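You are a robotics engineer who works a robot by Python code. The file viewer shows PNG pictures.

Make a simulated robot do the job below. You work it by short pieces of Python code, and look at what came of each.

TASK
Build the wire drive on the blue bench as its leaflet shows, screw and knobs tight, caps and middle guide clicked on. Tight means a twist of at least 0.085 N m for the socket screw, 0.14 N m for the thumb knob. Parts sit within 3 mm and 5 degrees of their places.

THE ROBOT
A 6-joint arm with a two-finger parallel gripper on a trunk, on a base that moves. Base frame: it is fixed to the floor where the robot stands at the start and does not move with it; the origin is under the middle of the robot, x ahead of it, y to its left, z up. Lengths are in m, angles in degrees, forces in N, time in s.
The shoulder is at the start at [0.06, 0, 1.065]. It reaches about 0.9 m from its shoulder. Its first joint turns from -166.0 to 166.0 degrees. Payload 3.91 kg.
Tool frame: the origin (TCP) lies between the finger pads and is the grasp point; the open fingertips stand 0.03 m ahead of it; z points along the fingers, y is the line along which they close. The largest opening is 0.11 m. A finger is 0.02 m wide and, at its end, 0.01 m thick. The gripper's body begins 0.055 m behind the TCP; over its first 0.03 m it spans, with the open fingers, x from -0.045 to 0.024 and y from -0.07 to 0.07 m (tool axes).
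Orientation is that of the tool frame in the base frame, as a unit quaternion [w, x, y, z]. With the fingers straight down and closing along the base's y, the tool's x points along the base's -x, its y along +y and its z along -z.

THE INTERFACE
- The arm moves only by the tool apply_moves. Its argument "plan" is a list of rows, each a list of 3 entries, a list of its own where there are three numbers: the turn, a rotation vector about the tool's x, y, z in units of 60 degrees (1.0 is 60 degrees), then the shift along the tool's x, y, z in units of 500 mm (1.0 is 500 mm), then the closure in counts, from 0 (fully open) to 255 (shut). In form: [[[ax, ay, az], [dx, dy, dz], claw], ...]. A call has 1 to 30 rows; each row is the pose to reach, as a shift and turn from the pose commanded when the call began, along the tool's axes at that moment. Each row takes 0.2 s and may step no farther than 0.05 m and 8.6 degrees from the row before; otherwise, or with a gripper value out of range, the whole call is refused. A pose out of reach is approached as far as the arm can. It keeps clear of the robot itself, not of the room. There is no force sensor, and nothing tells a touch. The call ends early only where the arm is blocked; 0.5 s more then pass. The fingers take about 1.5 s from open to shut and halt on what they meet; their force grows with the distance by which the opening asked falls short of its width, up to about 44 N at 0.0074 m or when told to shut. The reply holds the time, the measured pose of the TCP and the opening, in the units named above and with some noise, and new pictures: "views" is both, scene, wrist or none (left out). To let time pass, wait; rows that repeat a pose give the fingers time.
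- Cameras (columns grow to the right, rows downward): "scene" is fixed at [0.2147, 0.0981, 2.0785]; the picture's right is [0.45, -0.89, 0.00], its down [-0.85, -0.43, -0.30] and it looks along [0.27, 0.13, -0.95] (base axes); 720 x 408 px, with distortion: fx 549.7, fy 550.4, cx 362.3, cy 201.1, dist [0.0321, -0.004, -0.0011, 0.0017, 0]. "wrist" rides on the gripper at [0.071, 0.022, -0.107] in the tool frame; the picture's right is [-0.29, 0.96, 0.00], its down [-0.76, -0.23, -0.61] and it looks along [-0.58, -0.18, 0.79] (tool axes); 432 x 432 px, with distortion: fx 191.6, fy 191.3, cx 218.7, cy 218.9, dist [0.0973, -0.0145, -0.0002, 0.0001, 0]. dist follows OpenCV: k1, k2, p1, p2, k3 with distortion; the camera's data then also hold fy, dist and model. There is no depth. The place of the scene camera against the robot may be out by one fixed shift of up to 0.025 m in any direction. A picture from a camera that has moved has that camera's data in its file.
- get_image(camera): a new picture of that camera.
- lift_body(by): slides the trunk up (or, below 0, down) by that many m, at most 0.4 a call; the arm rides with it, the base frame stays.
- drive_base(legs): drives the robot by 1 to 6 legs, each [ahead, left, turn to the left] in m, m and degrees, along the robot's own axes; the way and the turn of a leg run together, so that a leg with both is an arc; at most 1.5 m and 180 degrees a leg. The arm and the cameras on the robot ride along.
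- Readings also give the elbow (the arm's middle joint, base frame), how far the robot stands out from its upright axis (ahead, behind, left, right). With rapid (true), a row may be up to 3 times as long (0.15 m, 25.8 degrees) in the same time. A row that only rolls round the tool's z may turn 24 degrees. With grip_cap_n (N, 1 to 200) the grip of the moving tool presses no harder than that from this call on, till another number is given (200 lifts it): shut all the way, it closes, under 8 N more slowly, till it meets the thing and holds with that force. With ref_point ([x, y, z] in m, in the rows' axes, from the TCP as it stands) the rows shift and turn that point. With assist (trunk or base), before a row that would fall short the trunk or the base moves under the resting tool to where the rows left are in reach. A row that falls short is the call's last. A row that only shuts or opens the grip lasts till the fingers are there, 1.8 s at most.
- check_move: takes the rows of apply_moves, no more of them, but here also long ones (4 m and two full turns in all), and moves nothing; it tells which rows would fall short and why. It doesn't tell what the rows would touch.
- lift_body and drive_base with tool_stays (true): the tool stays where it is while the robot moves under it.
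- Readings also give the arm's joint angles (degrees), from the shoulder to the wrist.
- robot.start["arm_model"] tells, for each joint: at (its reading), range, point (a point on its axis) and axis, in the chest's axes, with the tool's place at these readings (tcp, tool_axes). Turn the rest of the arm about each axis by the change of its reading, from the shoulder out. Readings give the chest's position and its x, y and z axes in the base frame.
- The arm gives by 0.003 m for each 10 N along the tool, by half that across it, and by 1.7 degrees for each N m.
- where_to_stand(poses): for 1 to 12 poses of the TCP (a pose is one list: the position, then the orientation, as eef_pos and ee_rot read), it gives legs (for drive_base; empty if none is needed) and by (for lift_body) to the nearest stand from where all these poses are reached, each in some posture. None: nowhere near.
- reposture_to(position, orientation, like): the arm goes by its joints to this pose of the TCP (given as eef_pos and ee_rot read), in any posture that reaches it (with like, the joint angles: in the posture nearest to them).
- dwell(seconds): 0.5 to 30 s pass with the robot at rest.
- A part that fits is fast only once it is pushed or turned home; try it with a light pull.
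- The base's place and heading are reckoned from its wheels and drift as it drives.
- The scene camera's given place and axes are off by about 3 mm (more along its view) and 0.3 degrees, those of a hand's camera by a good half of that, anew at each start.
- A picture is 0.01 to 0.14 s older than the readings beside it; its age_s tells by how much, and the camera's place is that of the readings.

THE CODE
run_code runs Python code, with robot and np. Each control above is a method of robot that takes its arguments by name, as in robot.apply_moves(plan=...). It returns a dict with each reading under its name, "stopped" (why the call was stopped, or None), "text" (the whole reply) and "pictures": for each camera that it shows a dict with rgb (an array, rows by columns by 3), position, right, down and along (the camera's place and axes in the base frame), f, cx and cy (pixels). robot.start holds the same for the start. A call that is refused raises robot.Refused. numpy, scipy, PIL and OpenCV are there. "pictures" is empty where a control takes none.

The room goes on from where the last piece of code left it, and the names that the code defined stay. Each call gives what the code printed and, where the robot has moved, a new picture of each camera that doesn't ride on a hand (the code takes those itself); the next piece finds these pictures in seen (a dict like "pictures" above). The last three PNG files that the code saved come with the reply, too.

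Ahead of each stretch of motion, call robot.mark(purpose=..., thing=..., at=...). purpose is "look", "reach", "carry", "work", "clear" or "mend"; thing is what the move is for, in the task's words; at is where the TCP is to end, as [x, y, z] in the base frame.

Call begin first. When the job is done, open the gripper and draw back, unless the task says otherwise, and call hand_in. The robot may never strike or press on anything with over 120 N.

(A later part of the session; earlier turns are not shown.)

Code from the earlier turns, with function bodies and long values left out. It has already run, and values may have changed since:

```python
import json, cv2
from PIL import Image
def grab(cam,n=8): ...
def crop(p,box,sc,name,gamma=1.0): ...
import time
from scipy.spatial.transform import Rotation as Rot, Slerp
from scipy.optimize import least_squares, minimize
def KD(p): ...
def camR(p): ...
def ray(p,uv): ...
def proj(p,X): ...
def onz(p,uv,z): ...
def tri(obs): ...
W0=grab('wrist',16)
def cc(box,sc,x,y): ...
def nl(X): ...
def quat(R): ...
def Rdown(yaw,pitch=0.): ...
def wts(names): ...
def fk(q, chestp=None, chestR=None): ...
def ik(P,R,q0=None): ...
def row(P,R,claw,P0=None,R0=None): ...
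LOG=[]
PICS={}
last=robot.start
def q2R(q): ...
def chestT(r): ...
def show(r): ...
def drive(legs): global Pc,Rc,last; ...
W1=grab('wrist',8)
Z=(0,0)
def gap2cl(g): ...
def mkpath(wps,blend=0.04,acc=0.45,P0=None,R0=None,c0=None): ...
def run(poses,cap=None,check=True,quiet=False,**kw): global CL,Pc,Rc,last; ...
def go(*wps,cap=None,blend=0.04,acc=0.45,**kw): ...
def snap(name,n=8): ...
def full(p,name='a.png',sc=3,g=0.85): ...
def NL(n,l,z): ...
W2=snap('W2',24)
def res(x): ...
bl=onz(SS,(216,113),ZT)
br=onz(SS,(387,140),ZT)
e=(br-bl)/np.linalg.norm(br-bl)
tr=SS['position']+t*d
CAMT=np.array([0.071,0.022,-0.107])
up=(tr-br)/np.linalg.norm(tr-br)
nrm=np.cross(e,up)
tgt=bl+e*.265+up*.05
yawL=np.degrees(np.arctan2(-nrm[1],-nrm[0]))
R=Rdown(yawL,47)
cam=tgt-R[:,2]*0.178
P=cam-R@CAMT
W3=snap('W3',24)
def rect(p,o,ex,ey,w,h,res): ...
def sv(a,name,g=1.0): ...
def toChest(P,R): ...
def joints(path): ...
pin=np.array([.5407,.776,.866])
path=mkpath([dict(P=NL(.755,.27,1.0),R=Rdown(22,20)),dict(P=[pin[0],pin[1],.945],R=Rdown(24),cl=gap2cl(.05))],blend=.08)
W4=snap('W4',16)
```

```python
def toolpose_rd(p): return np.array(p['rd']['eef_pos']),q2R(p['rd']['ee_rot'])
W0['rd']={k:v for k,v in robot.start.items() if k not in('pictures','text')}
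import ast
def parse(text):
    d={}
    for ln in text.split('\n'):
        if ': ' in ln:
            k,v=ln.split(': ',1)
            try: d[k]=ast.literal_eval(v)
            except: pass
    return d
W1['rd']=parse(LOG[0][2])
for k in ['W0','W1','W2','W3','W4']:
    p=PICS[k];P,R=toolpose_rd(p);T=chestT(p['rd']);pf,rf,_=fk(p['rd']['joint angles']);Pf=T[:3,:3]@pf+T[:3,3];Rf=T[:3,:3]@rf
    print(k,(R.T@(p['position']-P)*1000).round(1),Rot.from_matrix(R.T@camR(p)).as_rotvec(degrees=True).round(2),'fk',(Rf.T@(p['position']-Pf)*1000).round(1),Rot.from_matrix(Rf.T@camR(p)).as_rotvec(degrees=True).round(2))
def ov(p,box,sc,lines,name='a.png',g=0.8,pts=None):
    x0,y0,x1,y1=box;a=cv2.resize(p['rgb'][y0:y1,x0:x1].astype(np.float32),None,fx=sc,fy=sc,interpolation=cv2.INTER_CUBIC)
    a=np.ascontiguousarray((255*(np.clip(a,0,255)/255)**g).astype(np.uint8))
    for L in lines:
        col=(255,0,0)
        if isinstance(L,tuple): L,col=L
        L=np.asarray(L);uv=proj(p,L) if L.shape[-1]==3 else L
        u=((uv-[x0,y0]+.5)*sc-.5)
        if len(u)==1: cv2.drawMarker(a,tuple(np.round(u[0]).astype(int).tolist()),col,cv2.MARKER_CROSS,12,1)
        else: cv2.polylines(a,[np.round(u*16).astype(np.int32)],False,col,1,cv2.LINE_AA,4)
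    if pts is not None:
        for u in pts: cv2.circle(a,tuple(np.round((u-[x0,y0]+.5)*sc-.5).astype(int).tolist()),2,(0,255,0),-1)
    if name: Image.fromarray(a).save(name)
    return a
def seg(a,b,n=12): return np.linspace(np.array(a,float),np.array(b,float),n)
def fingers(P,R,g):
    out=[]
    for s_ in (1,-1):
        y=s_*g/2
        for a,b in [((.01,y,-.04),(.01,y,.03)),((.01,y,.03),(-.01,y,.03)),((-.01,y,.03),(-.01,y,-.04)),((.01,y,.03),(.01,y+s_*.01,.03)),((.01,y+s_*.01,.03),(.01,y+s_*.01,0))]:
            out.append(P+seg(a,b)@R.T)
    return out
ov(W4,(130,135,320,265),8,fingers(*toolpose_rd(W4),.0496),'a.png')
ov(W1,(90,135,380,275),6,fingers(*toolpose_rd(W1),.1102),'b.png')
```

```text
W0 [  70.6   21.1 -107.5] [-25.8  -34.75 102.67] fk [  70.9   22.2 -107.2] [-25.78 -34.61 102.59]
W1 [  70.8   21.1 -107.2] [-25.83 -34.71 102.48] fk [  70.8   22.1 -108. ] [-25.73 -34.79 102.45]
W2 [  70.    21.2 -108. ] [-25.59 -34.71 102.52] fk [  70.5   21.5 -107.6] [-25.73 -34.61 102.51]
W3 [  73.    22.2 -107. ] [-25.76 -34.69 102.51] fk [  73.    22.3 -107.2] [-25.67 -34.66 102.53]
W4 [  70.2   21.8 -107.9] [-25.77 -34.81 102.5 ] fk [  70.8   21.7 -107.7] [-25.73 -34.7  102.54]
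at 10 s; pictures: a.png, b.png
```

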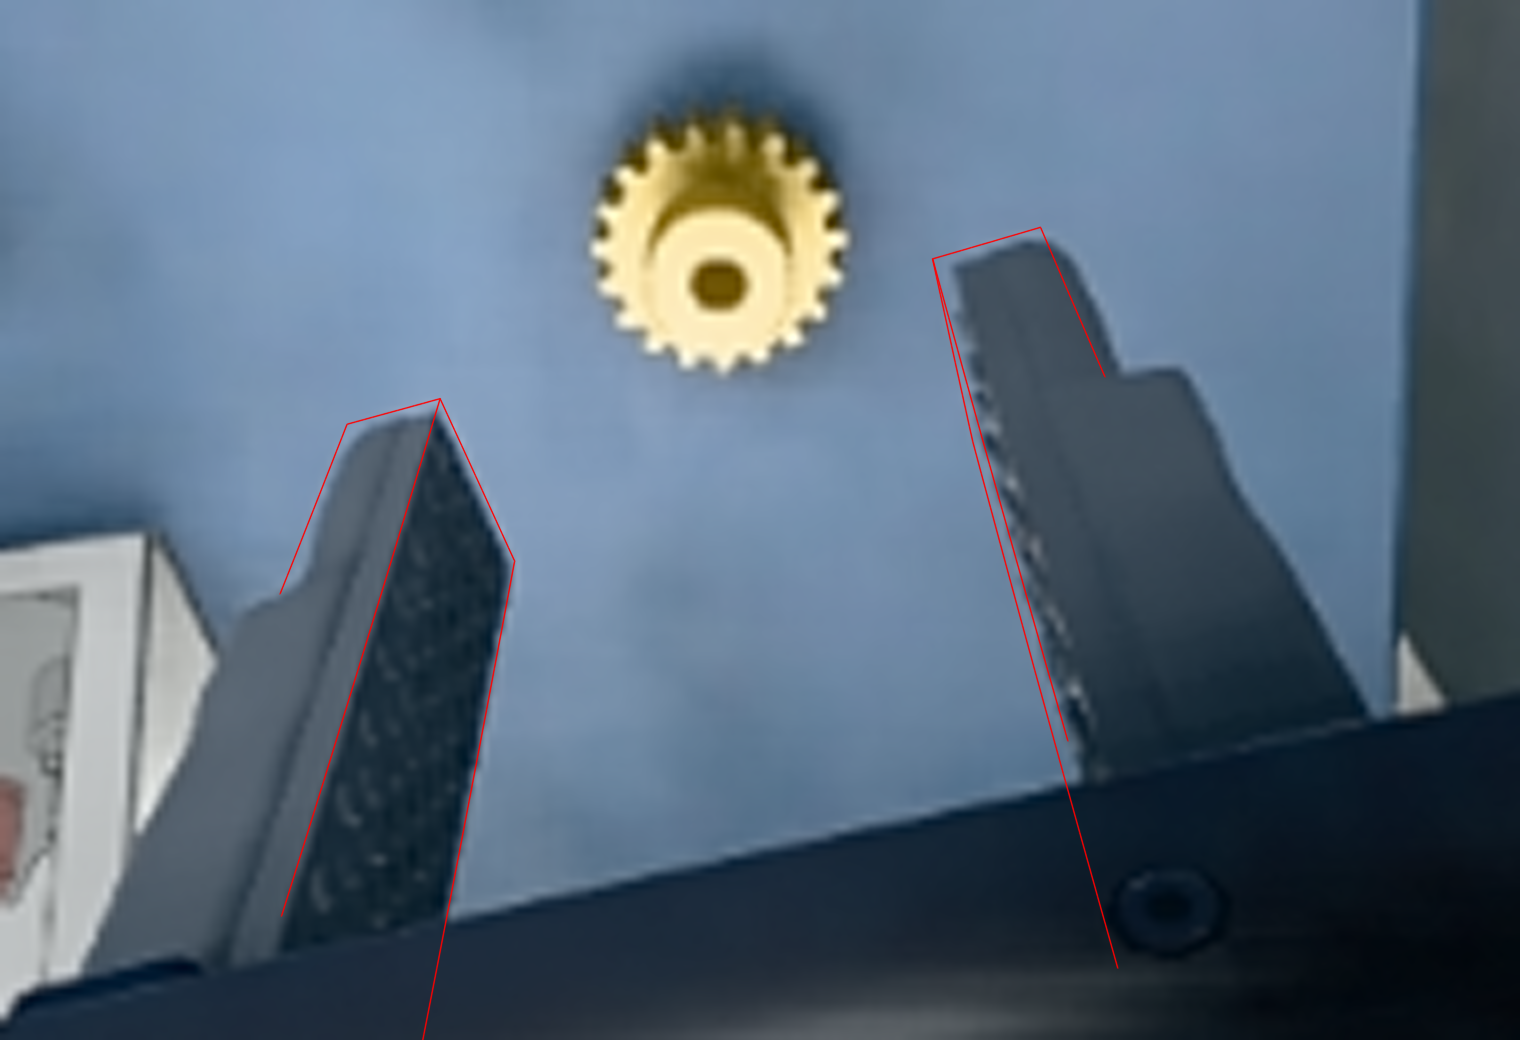

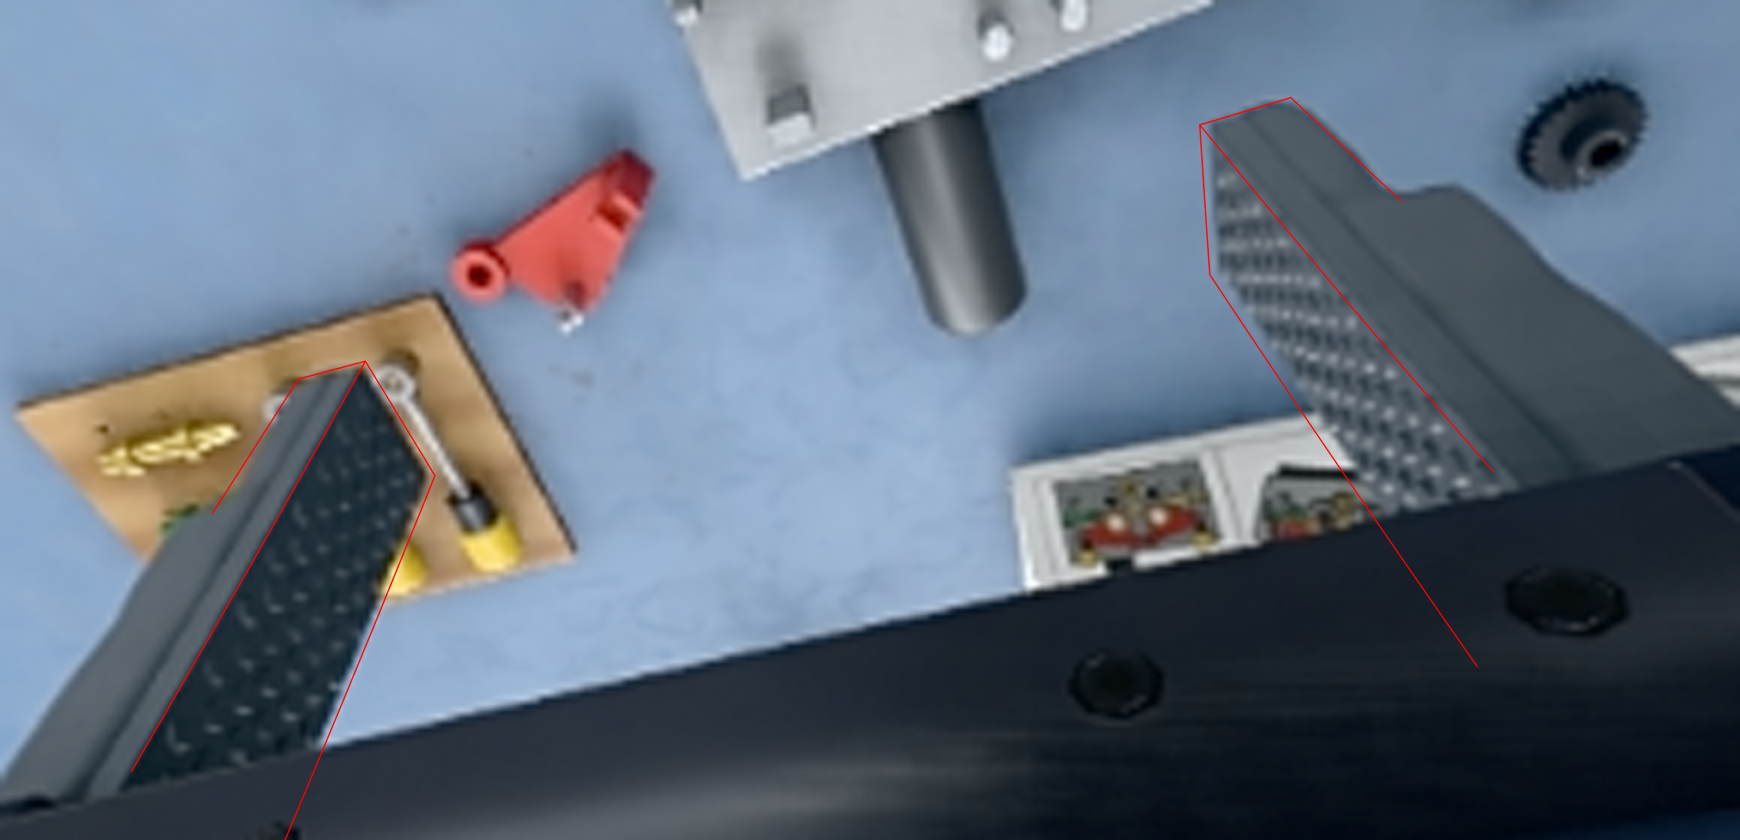

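```python
from scipy.ndimage import map_coordinates, gaussian_filter1d, spline_filter
CT0=np.array([.0708,.0218,-.1075]);CR0=Rot.from_rotvec([-25.75,-34.7,102.53],degrees=True).as_matrix()
HE=np.zeros(6)   # correction of camera in tool: mm, deg (tool axes)
def toolpose(p):
    R=camR(p)@CR0.T;return np.asarray(p['position'])-R@CT0,R
def camT(he=None):
    he=HE if he is None else he
    return CT0+he[:3]/1000,Rot.from_rotvec(he[3:],degrees=True).as_matrix()@CR0
def mkcam(p,pos,R):
    q=dict(p);q['position']=pos;q['right'],q['down'],q['along']=R[:,0],R[:,1],R[:,2];return q
def camtool(p,he=None):  # camera expressed in the tool frame
    return mkcam(p,*camT(he))
def camw(p,he=None):     # corrected camera in base frame
    P,R=toolpose(p);t,r=camT(he);return mkcam(p,P+R@t,R@r)
def coef(p):
    if '_sp' not in p: p['_sp']=[spline_filter(p['rgb'][...,c].astype(float),3) for c in range(3)]
    return p['_sp']
def edges(p,uv,nrm,rng=2.5,sign=0,w=None,sig=1.5,thr=3):
    """search along nrm. sign: +1 brighter along nrm (weights w), -1 darker, 0 any colour change"""
    st=.125;ts=np.arange(-rng-1,rng+1+1e-6,st);G=uv[:,None,:]+ts[None,:,None]*nrm[:,None,:]
    tg=np.c_[-nrm[:,1],nrm[:,0]];pr=0
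    for o_ in (-.6,0,.6):
        H=G+o_*tg[:,None,:]
        pr=pr+np.stack([map_coordinates(c,[H[...,1],H[...,0]],order=3,prefilter=False,mode='nearest') for c in coef(p)],-1)/3
    d=gaussian_filter1d(pr,.4/st,axis=1,order=1)/st
    if w is None: w=np.array([1,1,1])/3
    g=np.linalg.norm(d,axis=2)/3**.5 if sign==0 else sign*(d@np.array(w,float))
    pk=np.zeros_like(g,bool);pk[:,1:-1]=(g[:,1:-1]>=g[:,:-2])&(g[:,1:-1]>g[:,2:]);pk&=(abs(ts)<=rng)[None]
    sc=np.where(pk,g*np.exp(-ts**2/(2*(sig*rng/1.5)**2))[None],-1);i=sc.argmax(1);k=np.arange(len(uv));i=np.clip(i,1,len(ts)-2)
    a,b,c=g[k,i-1],g[k,i],g[k,i+1];off=ts[i]+st*.5*(a-c)/np.minimum(a-2*b+c,-1e-9)
    ok=(sc.max(1)>0)&(b>thr)&(uv[:,0]>3)&(uv[:,0]<p['rgb'].shape[1]-4)&(uv[:,1]>3)&(uv[:,1]<p['rgb'].shape[0]-4)
    return uv+off[:,None]*nrm,ok,b
def normals(uv):
    t=np.gradient(uv,axis=0);t/=np.linalg.norm(t,axis=1,keepdims=True)+1e-12;return np.c_[t[:,1],-t[:,0]]
def efit(model,x0,prior=None,rngs=(3,2,1.5,1.2),verbose=True,fs=.3):
    """model(x)-> list of (pic, uv Nx2, opts). opts: mask, sign, w, wt"""
    x=np.array(x0,float)
    for rng in rngs:
        ms=[]
        for p,uv,op in model(x):
            n_=normals(uv);t,ok,b=edges(p,uv,n_,rng*op.get('rs',1),op.get('sign',0),op.get('w'),thr=op.get('thr',3))
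            if 'mask' in op: ok&=op['mask']
            ms.append((t,n_,ok,op.get('wt',1.)))
        def f(x):
            r=[(((uv-t)*n_).sum(1)*wt)[ok] for (p,uv,op),(t,n_,ok,wt) in zip(model(x),ms)]
            return np.concatenate(r+([prior(x)*.25] if prior else []))
        o=least_squares(f,x,loss='soft_l1',f_scale=fs,x_scale=1.,diff_step=None,jac='2-point',max_nfev=30);x=o.x
    J=o.jac;sd=np.sqrt(np.diag(np.linalg.pinv(J.T@J)))*.4
    efit.pts={};efit.res=[]
    for (p,uv,op),(t,n_,ok,wt) in zip(model(x),ms):
        efit.pts.setdefault(id(p['rgb']),[]).extend(t[ok]);r=((uv-t)*n_).sum(1)[ok];efit.res.append((op.get('name'),int(ok.sum()),round(float(np.median(r)),2) if len(r) else None))
    efit.sd=sd
    if verbose: print('n',len(o.fun),'mad',np.median(abs(o.fun)).round(3),'\n x',x.round(2),'\n sd',sd.round(2))
    return x
def fing_model(x,views):
    he=x[:6];w=x[6]/1000;dg=x[7]/1000;out=[]
    for p,g in views:
        c=camtool(p,he)
        for s_ in (1,-1):
            y=s_*(g/2+dg)
            Ls=[('tipfront',(w,y+s_*.001,.03),(w,y+s_*.006,.03),6)]
            if s_<0 or g>.08: Ls+=[('tip',(w-.002,y,.03),(-w+.002,y,.03),14),('back',(-w,y,.027),(-w,y,-.002),20)]
            if s_<0: Ls+=[('front',(w,y,.027),(w,y,-.025),25)]
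            for nm,a,b,n_ in Ls: out.append((p,proj(c,seg(a,b,n_)),dict(name=nm+str(s_))))
    return out
FV=[(W2,.1102),(W1,.1102),(W4,.0496)]
x=efit(lambda x:fing_model(x,FV),[0,-.8,0,0,0,0,9.7,.7],prior=lambda x:np.r_[x[:3]/1.7,x[3:6]/.17,(x[6]-10)/.5,x[7]/1])
print(efit.res)
ov(W4,(130,135,320,265),8,[m[1] for m in fing_model(x,FV[2:])],'a.png',pts=efit.pts[id(W4['rgb'])])
ov(W1,(90,135,380,275),6,[m[1] for m in fing_model(x,FV[1:2])],'b.png',pts=efit.pts[id(W1['rgb'])])
for k in ['W2','W3','W4']:
    P,R=toolpose(PICS[k]);print(k,((P-PICS[k]['Pc'])*1000).round(1),Rot.from_matrix(R@PICS[k]['Rc'].T).as_rotvec(degrees=True).round(2))
```

```text
n 288 mad 0.072 
 x [ 0.64 -0.62 -0.08 -0.03 -0.28  0.06  9.81  1.13] 
 sd [0.31 0.39 0.58 0.12 0.15 0.09 0.05 0.15]
[('tipfront1', 6, 0.09), ('tip1', 14, 0.0), ('back1', 20, 0.02), ('tipfront-1', 6, 0.11), ('tip-1', 14, 0.0), ('back-1', 20, 0.01), ('front-1', 25, -0.01), ('tipfront1', 6, 0.08), ('tip1', 14, 0.01), ('back1', 19, -0.16), ('tipfront-1', 6, 0.06), ('tip-1', 14, 0.0), ('back-1', 20, -0.01), ('front-1', 25, 0.03), ('tipfront1', 6, 0.08), ('tipfront-1', 6, 0.06), ('tip-1', 14, 0.02), ('back-1', 20, -0.06), ('front-1', 25, 0.05)]
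W2 [ 0.2  0.1 -2.1] [-0.15  0.17 -0.22]
W3 [-0.8 -0.6 -2.9] [-0.03  0.03  0.01]
W4 [-0.8  0.4  0.7] [-0.21  0.22 -0.21]
at 10 s; pictures: a.png, b.png
```

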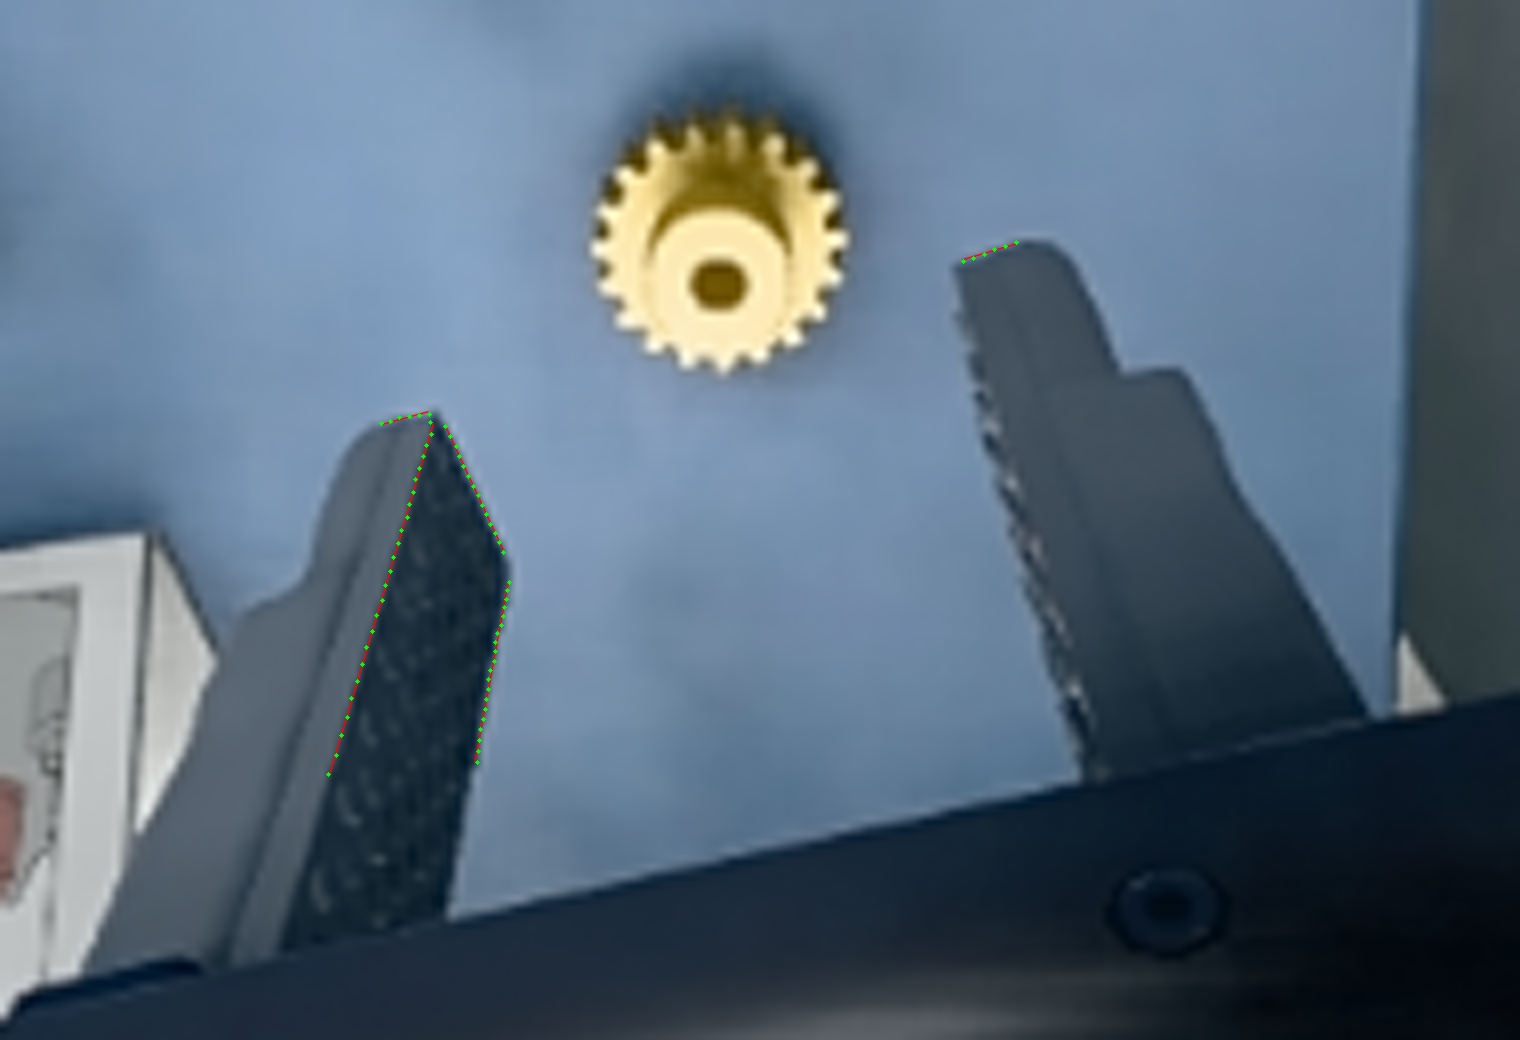

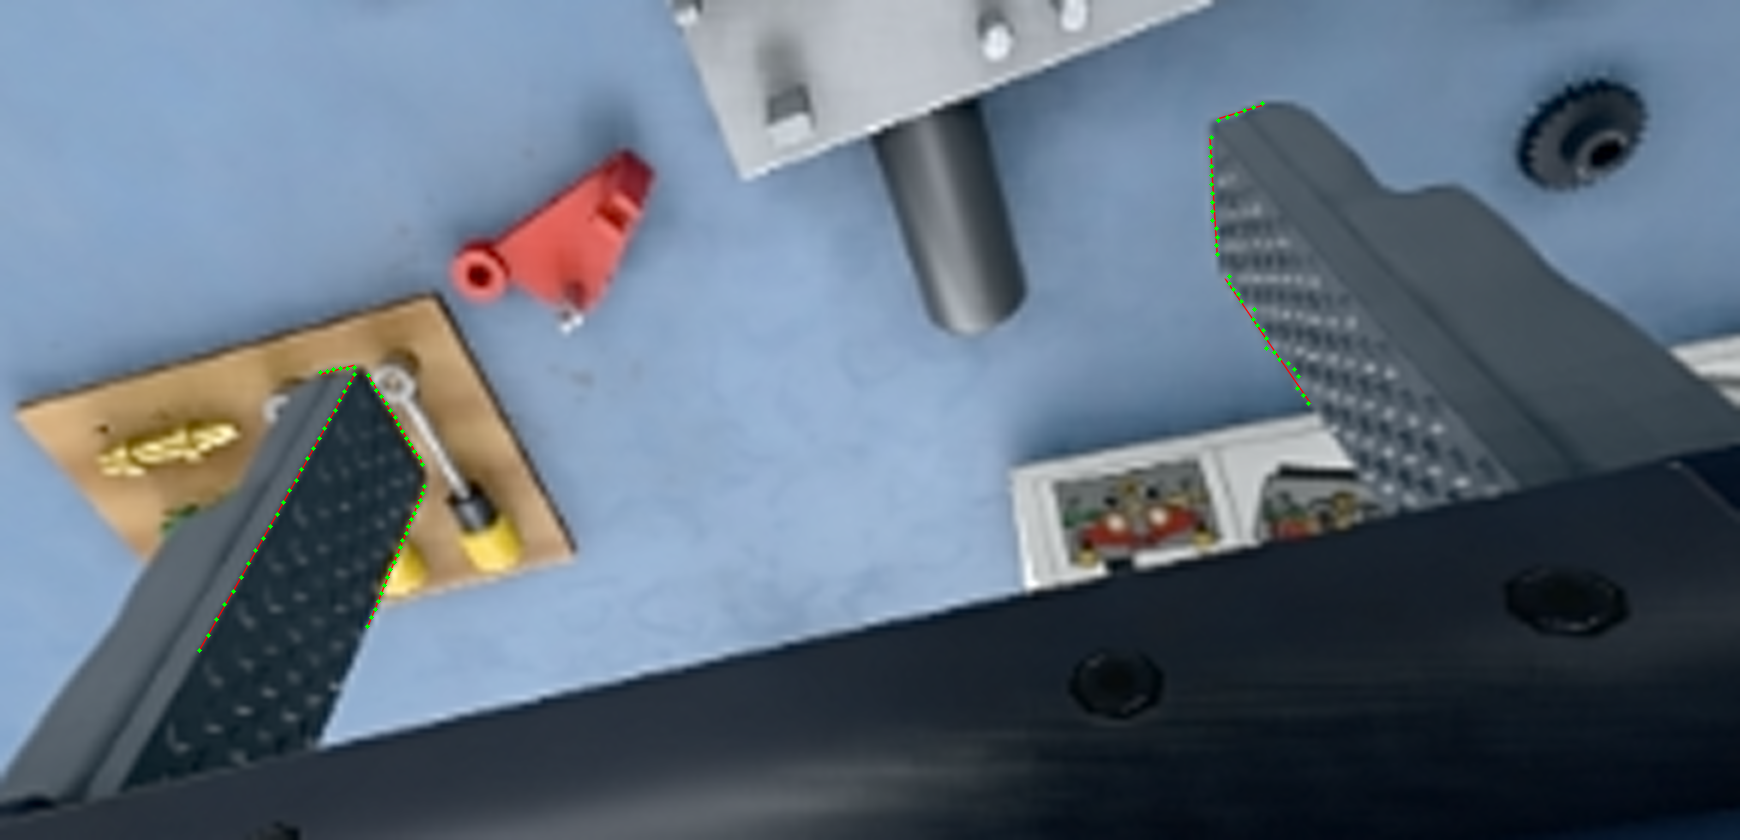

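```python
HE=x[:6].copy();FW,FDG=x[6],x[7]
def Rz(d): return Rot.from_euler('z',d,degrees=True).as_matrix()
def pl2w(pl,X):  # pl: x,y,z mm, yaw ; X in mm (a back, b left, h up)
    return (np.asarray(X,float)@Rz(pl[3]).T+np.asarray(pl[:3]))/1000
def w2pl(pl,X): return (np.asarray(X)*1000-np.asarray(pl[:3]))@Rz(pl[3])
def gripmask(p,g,extra=None):
    """image mask of pixels hidden by the gripper"""
    c=camtool(p);m=np.zeros((432*2,432*2),np.uint8)
    def hull(X): 
        uv=proj(c,np.array(X));cv2.fillConvexPoly(m,cv2.convexHull(np.round((uv+.5)*2-.5).astype(np.int32)),255)
    for s_ in (1,-1):
        y=s_*(g/2+.001)
        hull([(a,y+s_*b,z) for a in(.01,-.01) for b in(0,.0105) for z in(.03,0)])
        hull([(a,y+s_*b,z) for a in(.011,-.011) for z,bs in((.009,(0,.016)),(-.045,(0,.026))) for b in bs])
    cv2.fillPoly(m,[np.array([[0,330],[75,272],[220,238],[368,208],[400,205],[432,250],[432,432],[0,432]])*2],255)
    if extra is not None:
        for X in extra: hull(X)
    return cv2.dilate(m,np.ones((9,9),np.uint8))
def vis(m,uv):
    i=np.round((uv+.5)*2-.5).astype(int);ok=(i>=0).all(1)&(i<864).all(1);i=np.clip(i,0,863);return ok&(m[i[:,1],i[:,0]]==0)
for p,g in FV+[(W0,.1102)]: p['gm']=gripmask(p,g)
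def outline(pl,D,W):
    c=[(-D/2,W/2,0),(-D/2,-W/2,0),(D/2,-W/2,0),(D/2,W/2,0)]
    return {nm:pl2w(pl,seg(c[i],c[(i+1)%4],64)[2:-2]) for i,nm in enumerate(['front','right','back','left'])}
def m1(x,views):
    he=x[6:12];out=[]
    for p in views:
        c=camw(p,he)
        for nm,X in outline(x[:4],x[4],x[5]).items():
            uv=proj(c,X);out.append((p,uv,dict(name=nm,mask=vis(p['gm'],uv),sign=-1,w=(1,0,0))))
    return out
c1=onz(camw(W2),cc(Z,4,1502,213),.904);c2=onz(camw(W2),cc(Z,4,526,578),.904);c3=onz(camw(W2),cc(Z,4,745,952),.904)
print(c1,c2,c3,np.linalg.norm(c1-c2),np.linalg.norm(c3-c2))
ce=(c1+c3)/2*1000;yw=np.degrees(np.arctan2(*(c3-c2)[1::-1]))
uv=m1(np.r_[ce,yw,133,215,HE],[W2])[0][1];print(normals(uv)[0],uv[0])
ov(W2,(110,40,400,260),6,[m[1] for m in m1(np.r_[ce,yw,133,215,HE],[W2])],'a.png')
```

```text
[0.3574 0.3076 0.904 ] [0.4453 0.1116 0.904 ] [0.5673 0.167  0.904 ] 0.21479013922914666 0.13399590260638838
[0.3792 0.9253] [364.6774  57.1588]
at 10 s; pictures: a.png
```

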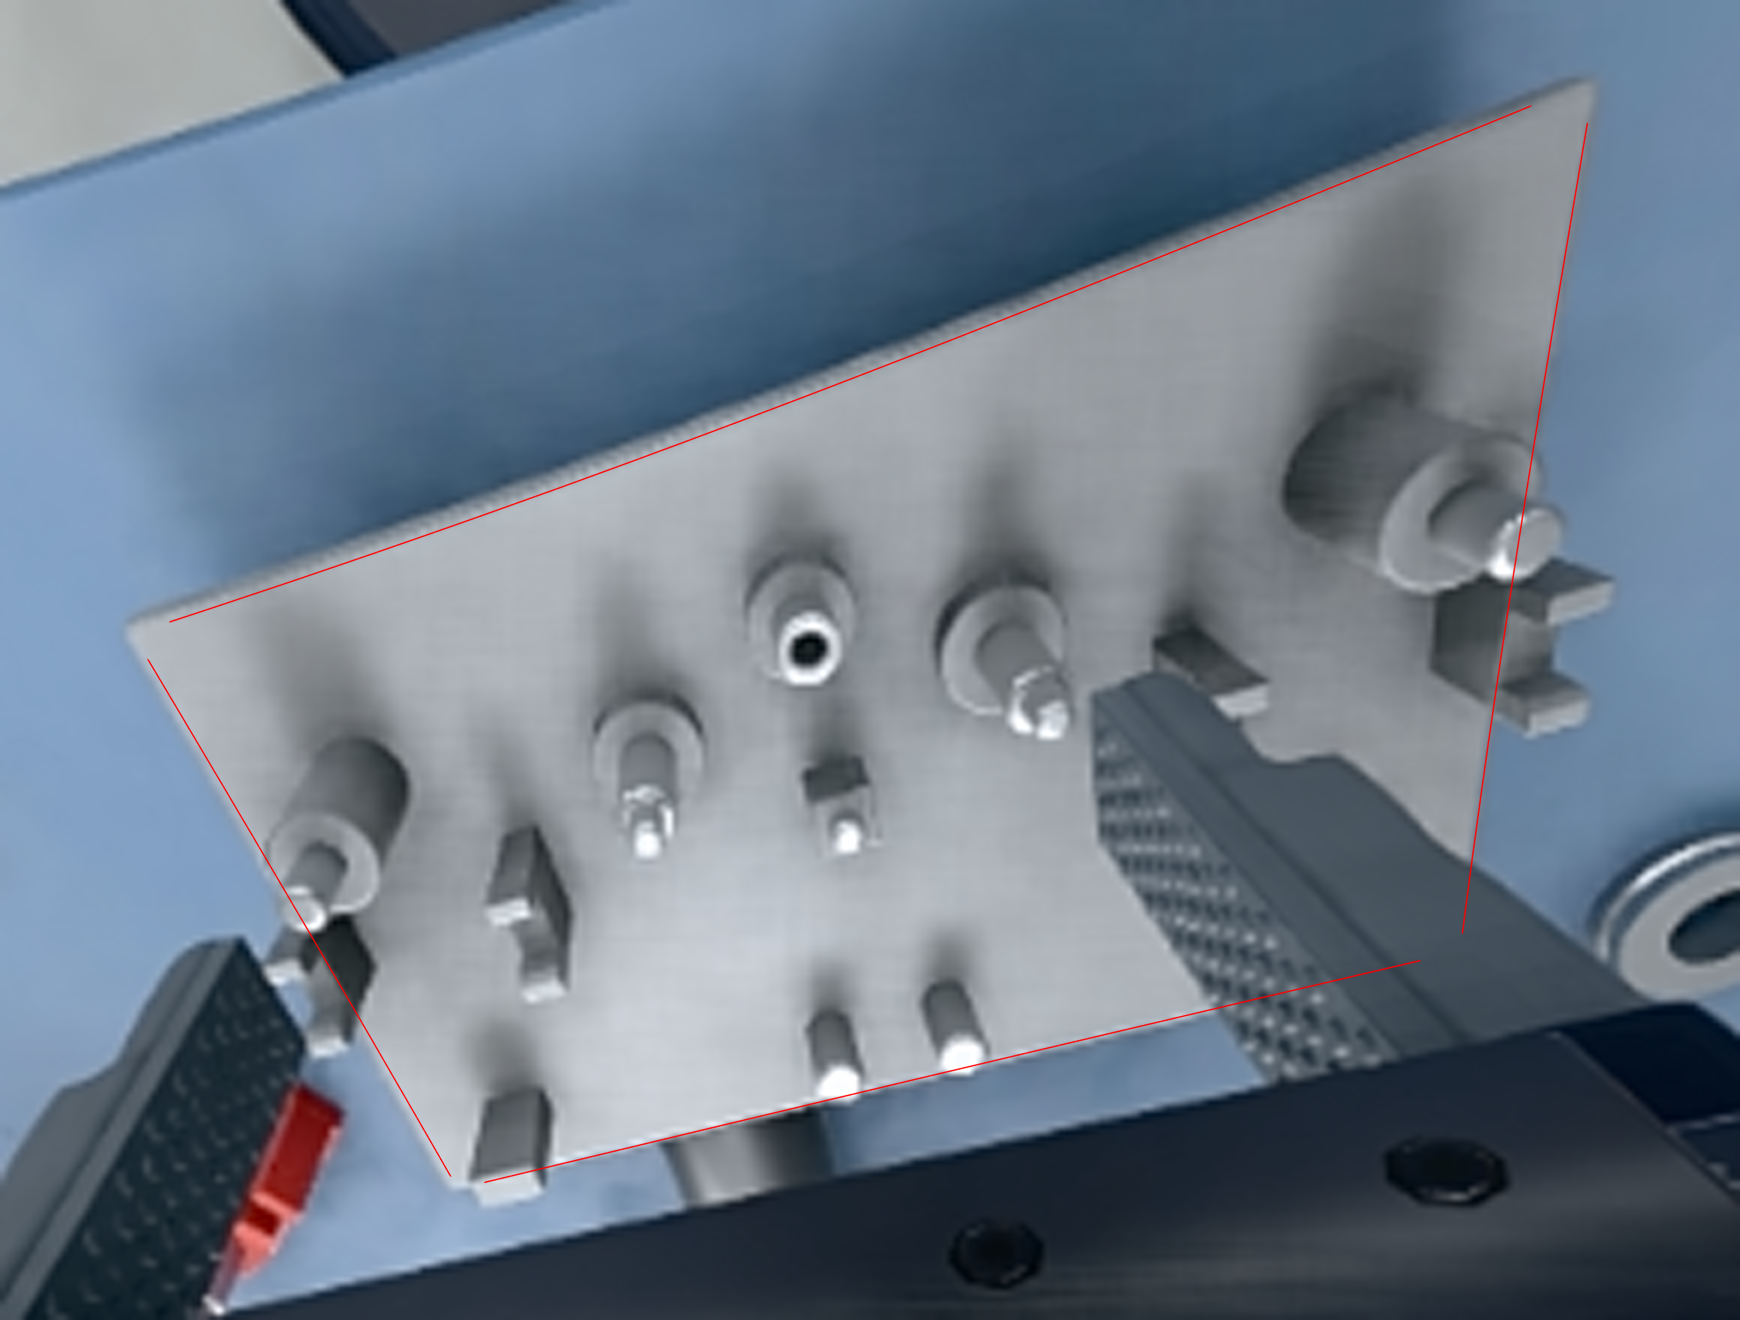

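```python
def m1(x,views):
    he=x[7:13];out=[];D,W,T=x[4:7]
    for p in views:
        c=camw(p,he);cp=w2pl(x[:4],c['position'])
        cs=[(-D/2,W/2),(-D/2,-W/2),(D/2,-W/2),(D/2,W/2)]
        side=[cp[0]<-D/2,cp[1]<-W/2,cp[0]>D/2,cp[1]>W/2]
        for i,nm in enumerate(['front','right','back','left']):
            h=-T if side[i] else 0
            uv=proj(c,pl2w(x[:4],seg((*cs[i],h),(*cs[(i+1)%4],h),64)[2:-2]));out.append((p,uv,dict(name=nm,mask=vis(p['gm'],uv),sign=1,w=(1,0,-.5),thr=4)))
            if side[i]:
                uv=proj(c,pl2w(x[:4],seg((*cs[i],0),(*cs[(i+1)%4],0),64)[2:-2]));out.append((p,uv,dict(name=nm+'top',mask=vis(p['gm'],uv),sign=1,w=(0,0,1),thr=3,rs=.6)))
    return out
x=efit(lambda x:m1(x,[W1,W2])+fing_model(x[7:],FV),np.r_[ce,yw,133,215,6,HE,FW,FDG],prior=lambda x:np.r_[x[7:10]/1.7,x[10:13]/.17,(x[6]-7)/2],rngs=(2,1.5,1.2,1.2))
print(efit.res[:10]);PL=x[:4].copy();xx=x
he=x[7:13]
a2=lambda x_,y_:cc((195,120),14,x_,y_);b2=lambda x_,y_:cc((290,85),14,x_,y_);c2_=lambda x_,y_:cc((60,140),10,x_,y_);a1=lambda x_,y_:cc((175,15),9,x_,y_)
for nm,u1,u2 in [('shaft0',a1(693,637),a2(697,397)),('studL',a1(897,660),a2(1265,560)),('studR',a1(553,820),a2(321,848)),('midpin',a1(735,848),a2(788,835)),('pivL',a1(846,1099),a2(1056,1343)),('pivR',a1(729,1145),a2(768,1410)),
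  ('postL',a1(1253,443),b2(1050,632)),('postR',a1(270,898),c2_(1007,517)),('postLsh',a1(1220,448),b2(890,568)),('postRsh',a1(278,885),c2_(1038,438)),('colL',a1(870,648),a2(1152,398)),('colR',a1(548,795),a2(324,645)),('col0',a1(685,633),a2(680,330)),
  ('forkLo_f',a1(1332,533),b2(1168,775)),('forkLo_b',a1(1333,647),b2(1118,1040)),('forkLi_f',a1(1060,655),b2(380,1003)),('forkRi_f',a1(433,932),c2_(1348,520)),('forkRi_b',a1(461,1027),c2_(1407,652)),('forkRo_b',a1(262,1105),c2_(1048,743)),('restR',a1(422,1275),c2_(1345,978))]:
    X,r_=tri([(camw(W1,he),u1),(camw(W2,he),u2)]);print(nm,w2pl(PL,X).round(1),np.abs(r_).max().round(2))
Hl=cv2.getPerspectiveTransform(np.float32([[307,1270],[1290,1275],[1368,683],[349,682]]),np.float32([[-x[4]/2,x[5]/2],[-x[4]/2,-x[5]/2],[x[4]/2,-x[5]/2],[x[4]/2,x[5]/2]]))
for nm,u in dict(pivL=(793,773),pivR=(905,773),capL=(695,922),capR=(971,925),knobL=(680,1087),knobR=(956,1088),pin=(810,1148),eyeL=(439,1118),eyeR=(1186,1122),mid=(825,1005),mid1=(778,982),mid2=(872,1030),btip=(621,1002),bend=(333,1002),bc1=(405,1002),bc2=(525,1002),gtip=(1028,1005),gend=(1320,1005),gc1=(1123,1005),gc2=(1243,1005),knL0=(475,655),knL1=(472,757),slv=(462,832),fk1=(420,838),fk2=(505,900)).items():
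    print(nm,cv2.perspectiveTransform(np.float32([[u]]),Hl)[0,0].round(1),end='; ')
```

```text
n 817 mad 0.098 
 x [461.95 236.38 905.46  24.17 133.73 215.13   9.39   0.72  -0.86  -0.35  -0.11  -0.26   0.01   9.84   1.21] 
 sd [0.23 0.12 0.43 0.06 0.18 0.27 0.45 0.2  0.13 0.31 0.03 0.02 0.06 0.04 0.12]
[('front', 60, -0.06), ('fronttop', 60, 0.11), ('right', 60, -0.08), ('back', 60, 0.06), ('left', 51, -0.05), ('front', 56, 0.02), ('fronttop', 59, -0.05), ('right', 51, -0.01), ('back', 44, -0.11), ('left', 29, 0.06)]
shaft0 [-38.1  -0.1  21.8] 0.03
studL [-24.7  29.2  40.7] 0.27
studR [-23.8 -30.6  39.3] 0.64
midpin [-4.1  0.1 18. ] 0.31
pivL [47.1 11.7 19.3] 0.08
pivR [ 47.4 -12.6  18.8] 0.15
postL [-31.9  81.9  47.6] 0.11
postR [-31.5 -82.   46.2] 0.35
postLsh [-31.   82.9  30.7] 0.22
postRsh [-31.4 -82.   31.4] 0.34
colL [-22.9  30.9   6.2] 0.41
colR [-22.9 -30.1   4.3] 0.11
col0 [-37.4   0.3   5.7] 0.1
forkLo_f [-12.7 100.3  28.2] 0.35
forkLo_b [  3.2 100.   28.9] 0.14
forkLi_f [-13.2  57.9  28.3] 0.7
forkRi_f [-13.8 -57.5  29.7] 0.15
forkRi_b [  3.8 -57.9  28.1] 0.16
forkRo_b [   3.4 -100.2   27.8] 0.09
restR [ 46.6 -81.8  27.7] 0.33
pivL [46.9 11.6]; pivR [ 47.  -12.2]; capL [13.6 29.4]; capR [ 13.1 -29.7]; knobL [-23.9  29.4]; knobR [-23.9 -30.3]; pin [-37.8  -0.1]; eyeL [-31.3  81.1]; eyeR [-31.5 -80.8]; mid [-5.1 -0.2]; mid1 [ 0.1 10.4]; mid2 [-10.7 -10.9]; btip [-4.5 43.8]; bend [ -4.7 106.1]; bc1 [-4.7 90.5]; bc2 [-4.6 64.5]; gtip [ -4.9 -43.8]; gend [  -4.7 -106.4]; gc1 [ -4.8 -64.2]; gc2 [ -4.7 -89.9]; knL0 [72.8 81.3]; knL1 [50.4 80.2]; slv [33.7 81. ]; fk1 [32.3 89.9]; fk2 [18.5 70.7];
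at 10 s; pictures: none, as the robot has not moved
```

```python
HE=xx[7:13].copy();FW,FDG=xx[13:15]
I3=np.eye(3)
def cyl(c,r,h0,h1,R=I3,**k): return dict(t='c',c=np.array([c[0],c[1],c[2] if len(c)>2 else 0.],float),R=R,r=r,h0=h0,h1=h1,**k)
def box(c,hx,hy,h0,h1,R=I3,**k): return dict(t='b',c=np.array([c[0],c[1],c[2] if len(c)>2 else 0.],float),R=R,hx=hx,hy=hy,h0=h0,h1=h1,**k)
def xf(prims,R,t): return [dict(p,c=R@p['c']+t,R=R@p['R']) for p in prims]
def hidden(prims,cam,X,eps=.25):
    hid=np.zeros(len(X),bool)
    for p in prims:
        if p.get('hole') or p.get('ghost'): continue
        o=(cam-p['c'])@p['R'];d=(X-p['c'])@p['R']-o;d=np.where(abs(d)<1e-9,1e-9,d)
        def slab(k,lo,hi): a=(lo-o[k])/d[:,k];b=(hi-o[k])/d[:,k];return np.minimum(a,b),np.maximum(a,b)
        t0,t1=slab(2,p['h0']+eps*.3,p['h1']-eps)
        if p['t']=='c':
            A_=d[:,0]**2+d[:,1]**2;B_=o[0]*d[:,0]+o[1]*d[:,1];C_=o[0]**2+o[1]**2-(p['r']-eps)**2;Dd=B_*B_-A_*C_;s_=np.sqrt(np.maximum(Dd,0))
            t0=np.maximum(t0,(-B_-s_)/A_);t1=np.where(Dd>0,np.minimum(t1,(-B_+s_)/A_),-1)
        else:
            for k,h in ((0,p['hx']),(1,p['hy'])):
                a,b=slab(k,-h+eps,h-eps);t0=np.maximum(t0,a);t1=np.minimum(t1,b)
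        hid|=(t0<t1)&(t0<1)&(t1>0)
    return hid
def pedges(p,cam):
    out=[];o=(cam-p['c'])@p['R'];use=p.get('use','tbs')
    if p['t']=='c':
        n=p.get('n',28);th=np.arange(n)*2*np.pi/n;r=p['r']
        if p.get('hole'): use='t'
        for u,h in (('t',p['h1']),('b',p['h0'])):
            if u in use: out.append((u,np.c_[r*np.cos(th),r*np.sin(th),np.full(n,h)]))
        if 's' in use:
            dd=np.hypot(o[0],o[1]);a0=np.arctan2(o[1],o[0]);da=np.arccos(min(r/dd,.9999))
            for s_ in (1,-1):
                a=a0+s_*da;out.append(('s',seg((r*np.cos(a),r*np.sin(a),p['h0']),(r*np.cos(a),r*np.sin(a),p['h1']),p.get('ns',8)+2)[1:-1]))
    else:
        cs=[(-p['hx'],p['hy']),(-p['hx'],-p['hy']),(p['hx'],-p['hy']),(p['hx'],p['hy'])];n=p.get('n',4)
        for i in range(4):
            for u,h in (('t',p['h1']),('b',p['h0'])):
                if u in use: out.append((u+str(i),seg((*cs[i],h),(*cs[(i+1)%4],h),n+2)[1:-1]))
            if 's' in use: out.append(('s'+str(i),seg((*cs[i],p['h0']),(*cs[i],p['h1']),p.get('ns',6)+2)[1:-1]))
    return [(u,X@p['R'].T+p['c']) for u,X in out]
def sample(prims,c):
    """prims in mm in the camera's reference frame"""
    cam=np.asarray(c['position'])*1000;Ls=[];ids=[]
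    for j,p in enumerate(prims):
        for u,X in pedges(p,cam): Ls.append(X);ids.append((j,u))
    return Ls,ids
def mfit(build,par,free,prior=None,rngs=(2,1.5,1.2,1.0),verbose=True,fs=.25,thr=4,sign_bias=None):
    """build(par)-> list of (pic,camera,prims). par: dict of floats. prior: dict name->sd (about start)"""
    par=dict(par);x=np.array([par[k] for k in free],float);x00=x.copy();sd0=np.array([(prior or {}).get(k,50.) for k in free])
    def mk(x): q=dict(par);q.update(zip(free,x));return q
    def uvs(x): return [proj(c,np.concatenate(sample(pr,c)[0])/1000) for p,c,pr in build(mk(x))]
    for rng in rngs:
        ms=[]
        for p,c,pr in build(mk(x)):
            Ls,ids=sample(pr,c);X=np.concatenate(Ls);U=[proj(c,L/1000) for L in Ls];uv=np.concatenate(U);n_=np.concatenate([normals(u) for u in U])
            sp=np.concatenate([np.linalg.norm(np.gradient(u,axis=0),axis=1) for u in U]);wt=np.concatenate([np.full(len(L),pr[j].get('wt',1.)) for L,(j,u) in zip(Ls,ids)])*np.sqrt(np.clip(sp/1.5,0,1))
            ok=~hidden(pr,np.asarray(c['position'])*1000,X)&(wt>0)
            if 'gm' in p: ok&=vis(p['gm'],uv)|np.concatenate([np.full(len(L),bool(pr[j].get('nomask'))) for L,(j,u) in zip(Ls,ids)])
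            t,o2,b=edges(p,uv,n_,rng,thr=thr);ms.append((t,n_,ok&o2,wt*np.sqrt(np.clip(b/12,.2,1)),np.concatenate([np.full(len(L),j) for L,(j,u) in zip(Ls,ids)])))
        def f(x): return np.concatenate([(((uv-t)*n_).sum(1)*wt)[ok] for uv,(t,n_,ok,wt,_) in zip(uvs(x),ms)])
        for it in range(4):
            r=f(x);J=np.stack([(f(x+1e-3*np.eye(len(x))[i])-r)/1e-3 for i in range(len(x))],1) if it in(0,) else J
            w=1/(1+(r/fs)**2);Hh=J.T@(J*w[:,None])+np.diag((.4/sd0)**2);x=x-np.linalg.solve(Hh,J.T@(w*r)+(.4/sd0)**2*(x-x00))
    sd=np.sqrt(np.diag(np.linalg.inv(Hh)))*.4;r=f(x);mfit.ms=ms;mfit.sd=dict(zip(free,sd))
    if verbose: print('n',len(r),'mad %.3f'%np.median(abs(r)),' '.join('%s=%.2f(%.2f)'%z for z in zip(free,x,sd)))
    return mk(x)
def ovm(p,c,prims,box_,sc,name='a.png',g=.8,pts=None):
    Ls,ids=sample([dict(q,n=(60 if q['t']=='c' else 30),ns=20) for q in prims],c);out=[]
    for L,(j,u) in zip(Ls,ids):
        if prims[j]['t']=='c' and u in 'tb': L=np.r_[L,L[:1]]
        ok=~hidden(prims,np.asarray(c['position'])*1000,L);uv=proj(c,L/1000)
        if 'gm' in p and not prims[j].get('nomask'): ok&=vis(p['gm'],uv)
        idx=np.flatnonzero(ok)
        for g_ in np.split(idx,np.flatnonzero(np.diff(idx)>1)+1):
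            if len(g_)>1: out.append((uv[g_],prims[j].get('col',(255,0,0))))
    return ov(p,box_,sc,out,name,g,pts)
G=dict(D=133.7,W=215.1,T=9.,a0=-37.8,r0c=9.,h0c=5.,r0=5.,h0=21.8,r0h=3.,a1=-23.8,b1=30.,r1c=10.,h1c=5.,r1=5.,h1=31.,r1s=3.,h1s=40.,am=-4.8,mx=5.,my=5.,hm=11.,rm=2.7,hmp=18.,
 ap=47.2,bp=12.,rp=4.,hp=19.,at=-31.5,bt=82.,rt=10.,ht=31.,rtp=4.,htp=47.,bf1=58.,bf2=100.,fw=4.,fi=6.5,fo=10.5,hf=28.5,hs=16.,ar=47.,rx=4.,ry=7.,hr=28.,ch=.8)
def plate(g):
    P=[box((0,0),g['D']/2,g['W']/2,-g['T'],0,n=50,use='tb',name='plate'),cyl((g['a0'],0),g['r0c'],0,g['h0c']),cyl((g['a0'],0),g['r0'],g['h0c'],g['h0']-g['ch']*.5,use='tsb'),cyl((g['a0'],0),g['r0h'],0,g['h0'],hole=1),
       box((g['am'],0),g['mx'],g['my'],0,g['hm']),cyl((g['am'],0),g['rm'],g['hm'],g['hmp']-g['ch'],wt=.7)]
    for s_ in (1,-1):
        c=(g['a1'],s_*g['b1']);P+=[cyl(c,g['r1c'],0,g['h1c']),cyl(c,g['r1'],g['h1c'],g['h1']-g['ch']),cyl(c,g['r1s'],g['h1']-g['ch'],g['h1s']-g['ch'],use='ts',wt=.7)]
        P+=[cyl((g['ap'],s_*g['bp']),g['rp'],0,g['hp']-g['ch'])]
        c=(g['at'],s_*g['bt']);P+=[cyl(c,g['rt'],0,g['ht'],n=40,ns=14),cyl(c,g['rtp'],g['ht'],g['htp']-g['ch'])]
        for b in (g['bf1'],g['bf2']):
            P+=[box((g['am'],s_*b),g['fo'],g['fw'],0,g['hs'],use='bs',n=6),box((g['am'],s_*b),g['fi'],g['fw'],0,g['hs'],use='t')]
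            for q in (1,-1): P+=[box((g['am']+q*(g['fi']+g['fo'])/2,s_*b),(g['fo']-g['fi'])/2,g['fw'],g['hs'],g['hf'],use='ts',n=3)]
        P+=[box((g['ar'],s_*g['bt']),g['rx'],g['ry'],0,g['hr'],ns=10)]
    return P
def platew(g): return xf(plate(g),Rz(g['yaw']),np.array([g['x'],g['y'],g['z']]))
G.update(x=PL[0],y=PL[1],z=PL[2],yaw=PL[3])
t0=time.time()
G2=mfit(lambda g:[(p,camw(p),platew(g)) for p in (W1,W2)],G,[k for k in G if k not in('ch',)],prior={k:2 for k in G})
print(time.time()-t0)
ovm(W2,camw(W2),platew(G2),(125,85,390,245),7,g=1)
```

```text
n 3164 mad 0.144 D=133.74(0.13) W=214.65(0.18) T=9.34(0.44) a0=-37.40(0.16) r0c=8.48(0.08) h0c=6.25(0.61) r0=4.92(0.07) h0=19.89(0.54) r0h=2.72(0.10) a1=-23.62(0.13) b1=30.09(0.06) r1c=9.45(0.06) h1c=6.97(0.39) r1=4.74(0.05) h1=30.74(0.40) r1s=2.43(0.10) h1s=38.99(0.45) am=-5.17(0.10) mx=5.45(0.14) my=5.59(0.11) hm=14.27(0.41) rm=2.11(0.16) hmp=19.96(0.70) ap=46.87(0.20) bp=12.04(0.09) rp=4.59(0.08) hp=20.62(0.35) at=-31.23(0.08) bt=82.51(0.08) rt=9.00(0.04) ht=31.20(0.19) rtp=3.85(0.04) htp=46.78(0.20) bf1=58.10(0.08) bf2=100.22(0.11) fw=3.58(0.04) fi=5.73(0.07) fo=9.72(0.06) hf=28.38(0.22) hs=18.82(0.26) ar=47.12(0.17) rx=3.97(0.12) ry=6.84(0.10) hr=27.01(0.31) x=461.92(0.07) y=236.40(0.04) z=905.52(0.17) yaw=24.10(0.01)
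5.465533018112183
at 10 s; pictures: a.png
```

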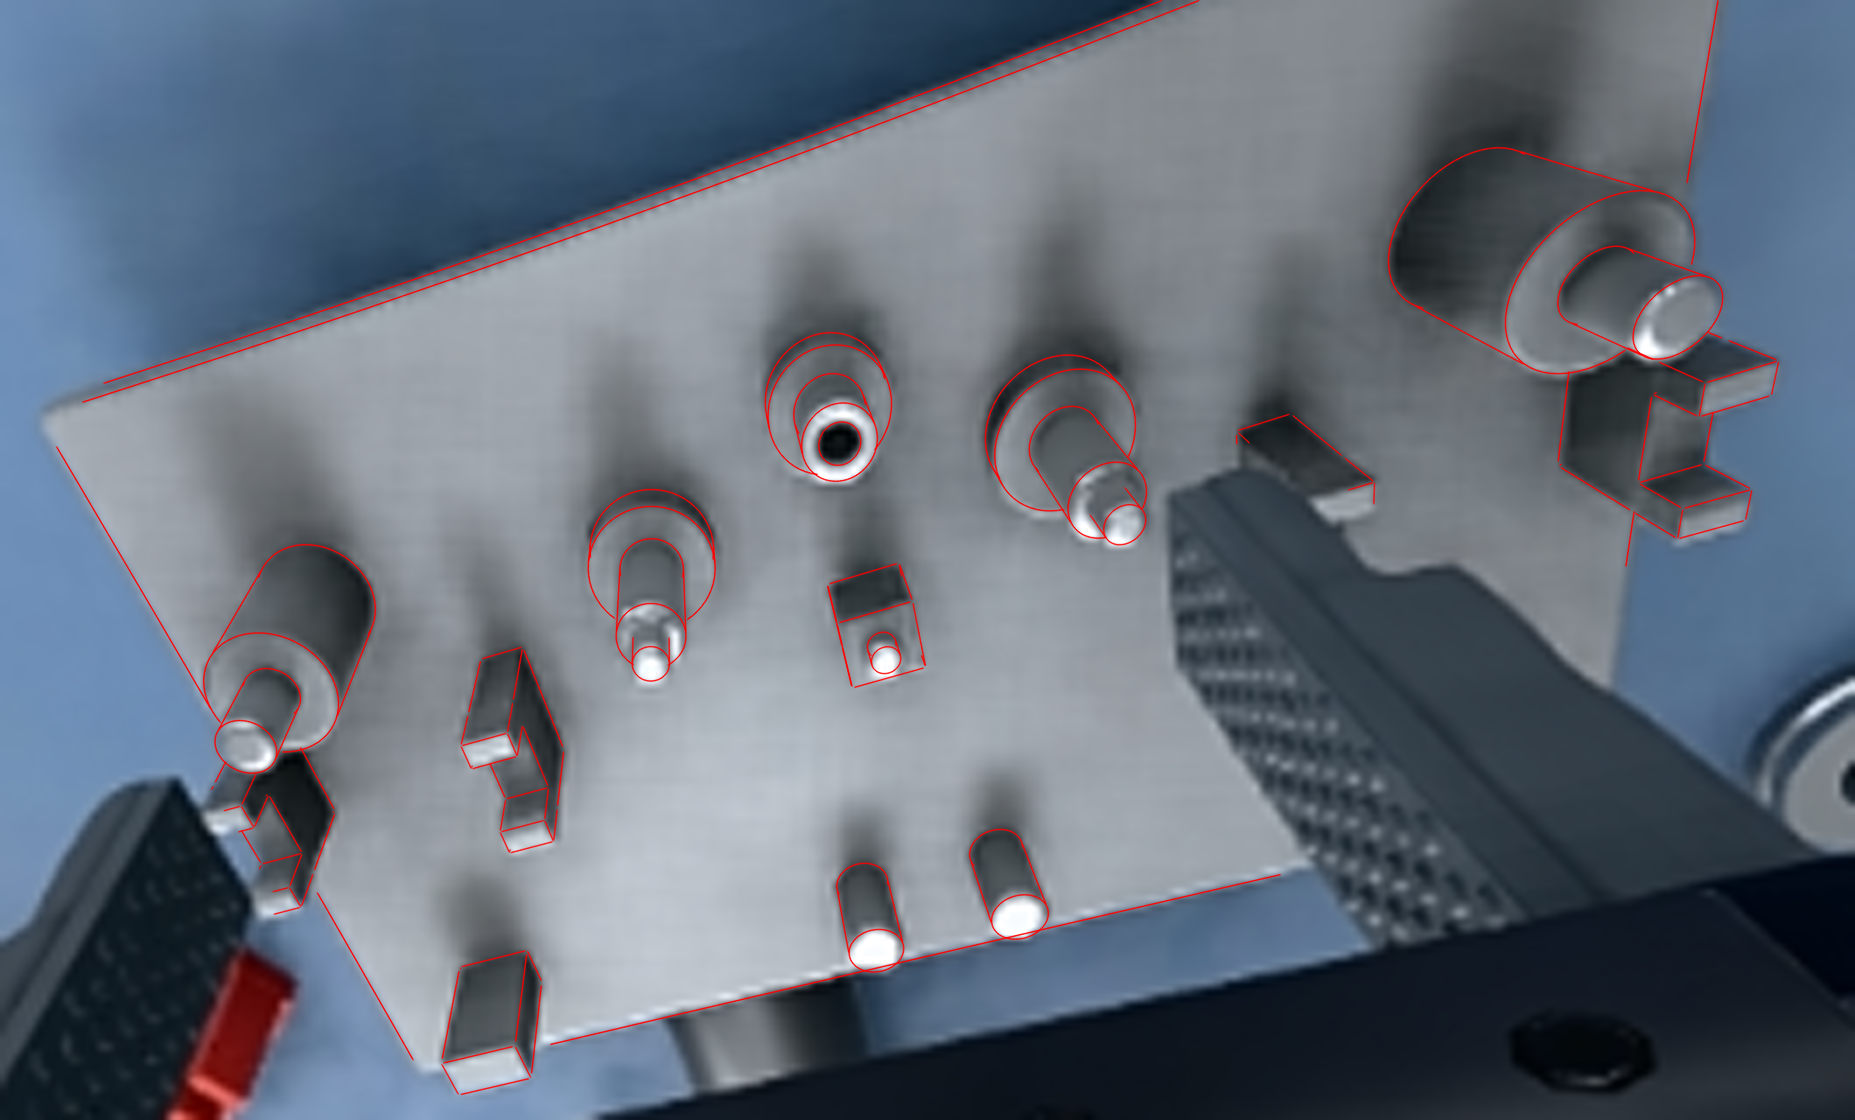

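```python
G=G2
def tab(g): return [box((g['tx'],g['ty'],g['zt']),300,600,-g['tt'],0,R=Rz(g['tyaw']),n=150,use='tb')]
def steel(g,k='s'): 
    c=(g[k+'x'],g[k+'y'],g['zt']);return [cyl(c,g['sr'],0,g['sh'],n=50),cyl(c,g['sri'],0,g['sh'],hole=1,n=30)]
c=NL(.403+.3,0.005,0)*1000
T=dict(tx=c[0],ty=c[1],zt=859.,tt=25.,tyaw=20.55,sx=481.8,sy=440.1,sr=18.5,sh=11.,sri=9.)
print(tri([(camw(W1),cc(Z,3,1062,370)),(camw(W2),cc(Z,4,1590,776))]))
for u in [(0,403),(400,290),(900,130),(1200,20)]: print(nl(onz(camw(W2),cc(Z,4,*u),.859)))
for u in [(30,335),(300,232),(700,62)]: print(nl(onz(camw(W1),cc(Z,3,*u),.859)))
crop(W2,(365,165,425,215),14,'a.png');crop(W1,(330,100,380,175),14,'b.png');crop(W4,(70,15,250,190),9,'c.png',.6)
```

```text
(array([0.4824, 0.4405, 0.8723]), [array([ 0.0379, -0.0302]), array([-0.0666,  0.0299])])
[ 0.3993 -0.1795]
[ 0.398  -0.0677]
[0.3983 0.0574]
[0.399 0.121]
[ 0.4012 -0.3941]
[ 0.3979 -0.1965]
[0.3975 0.0502]
at 10 s; pictures: a.png, b.png, c.png
```

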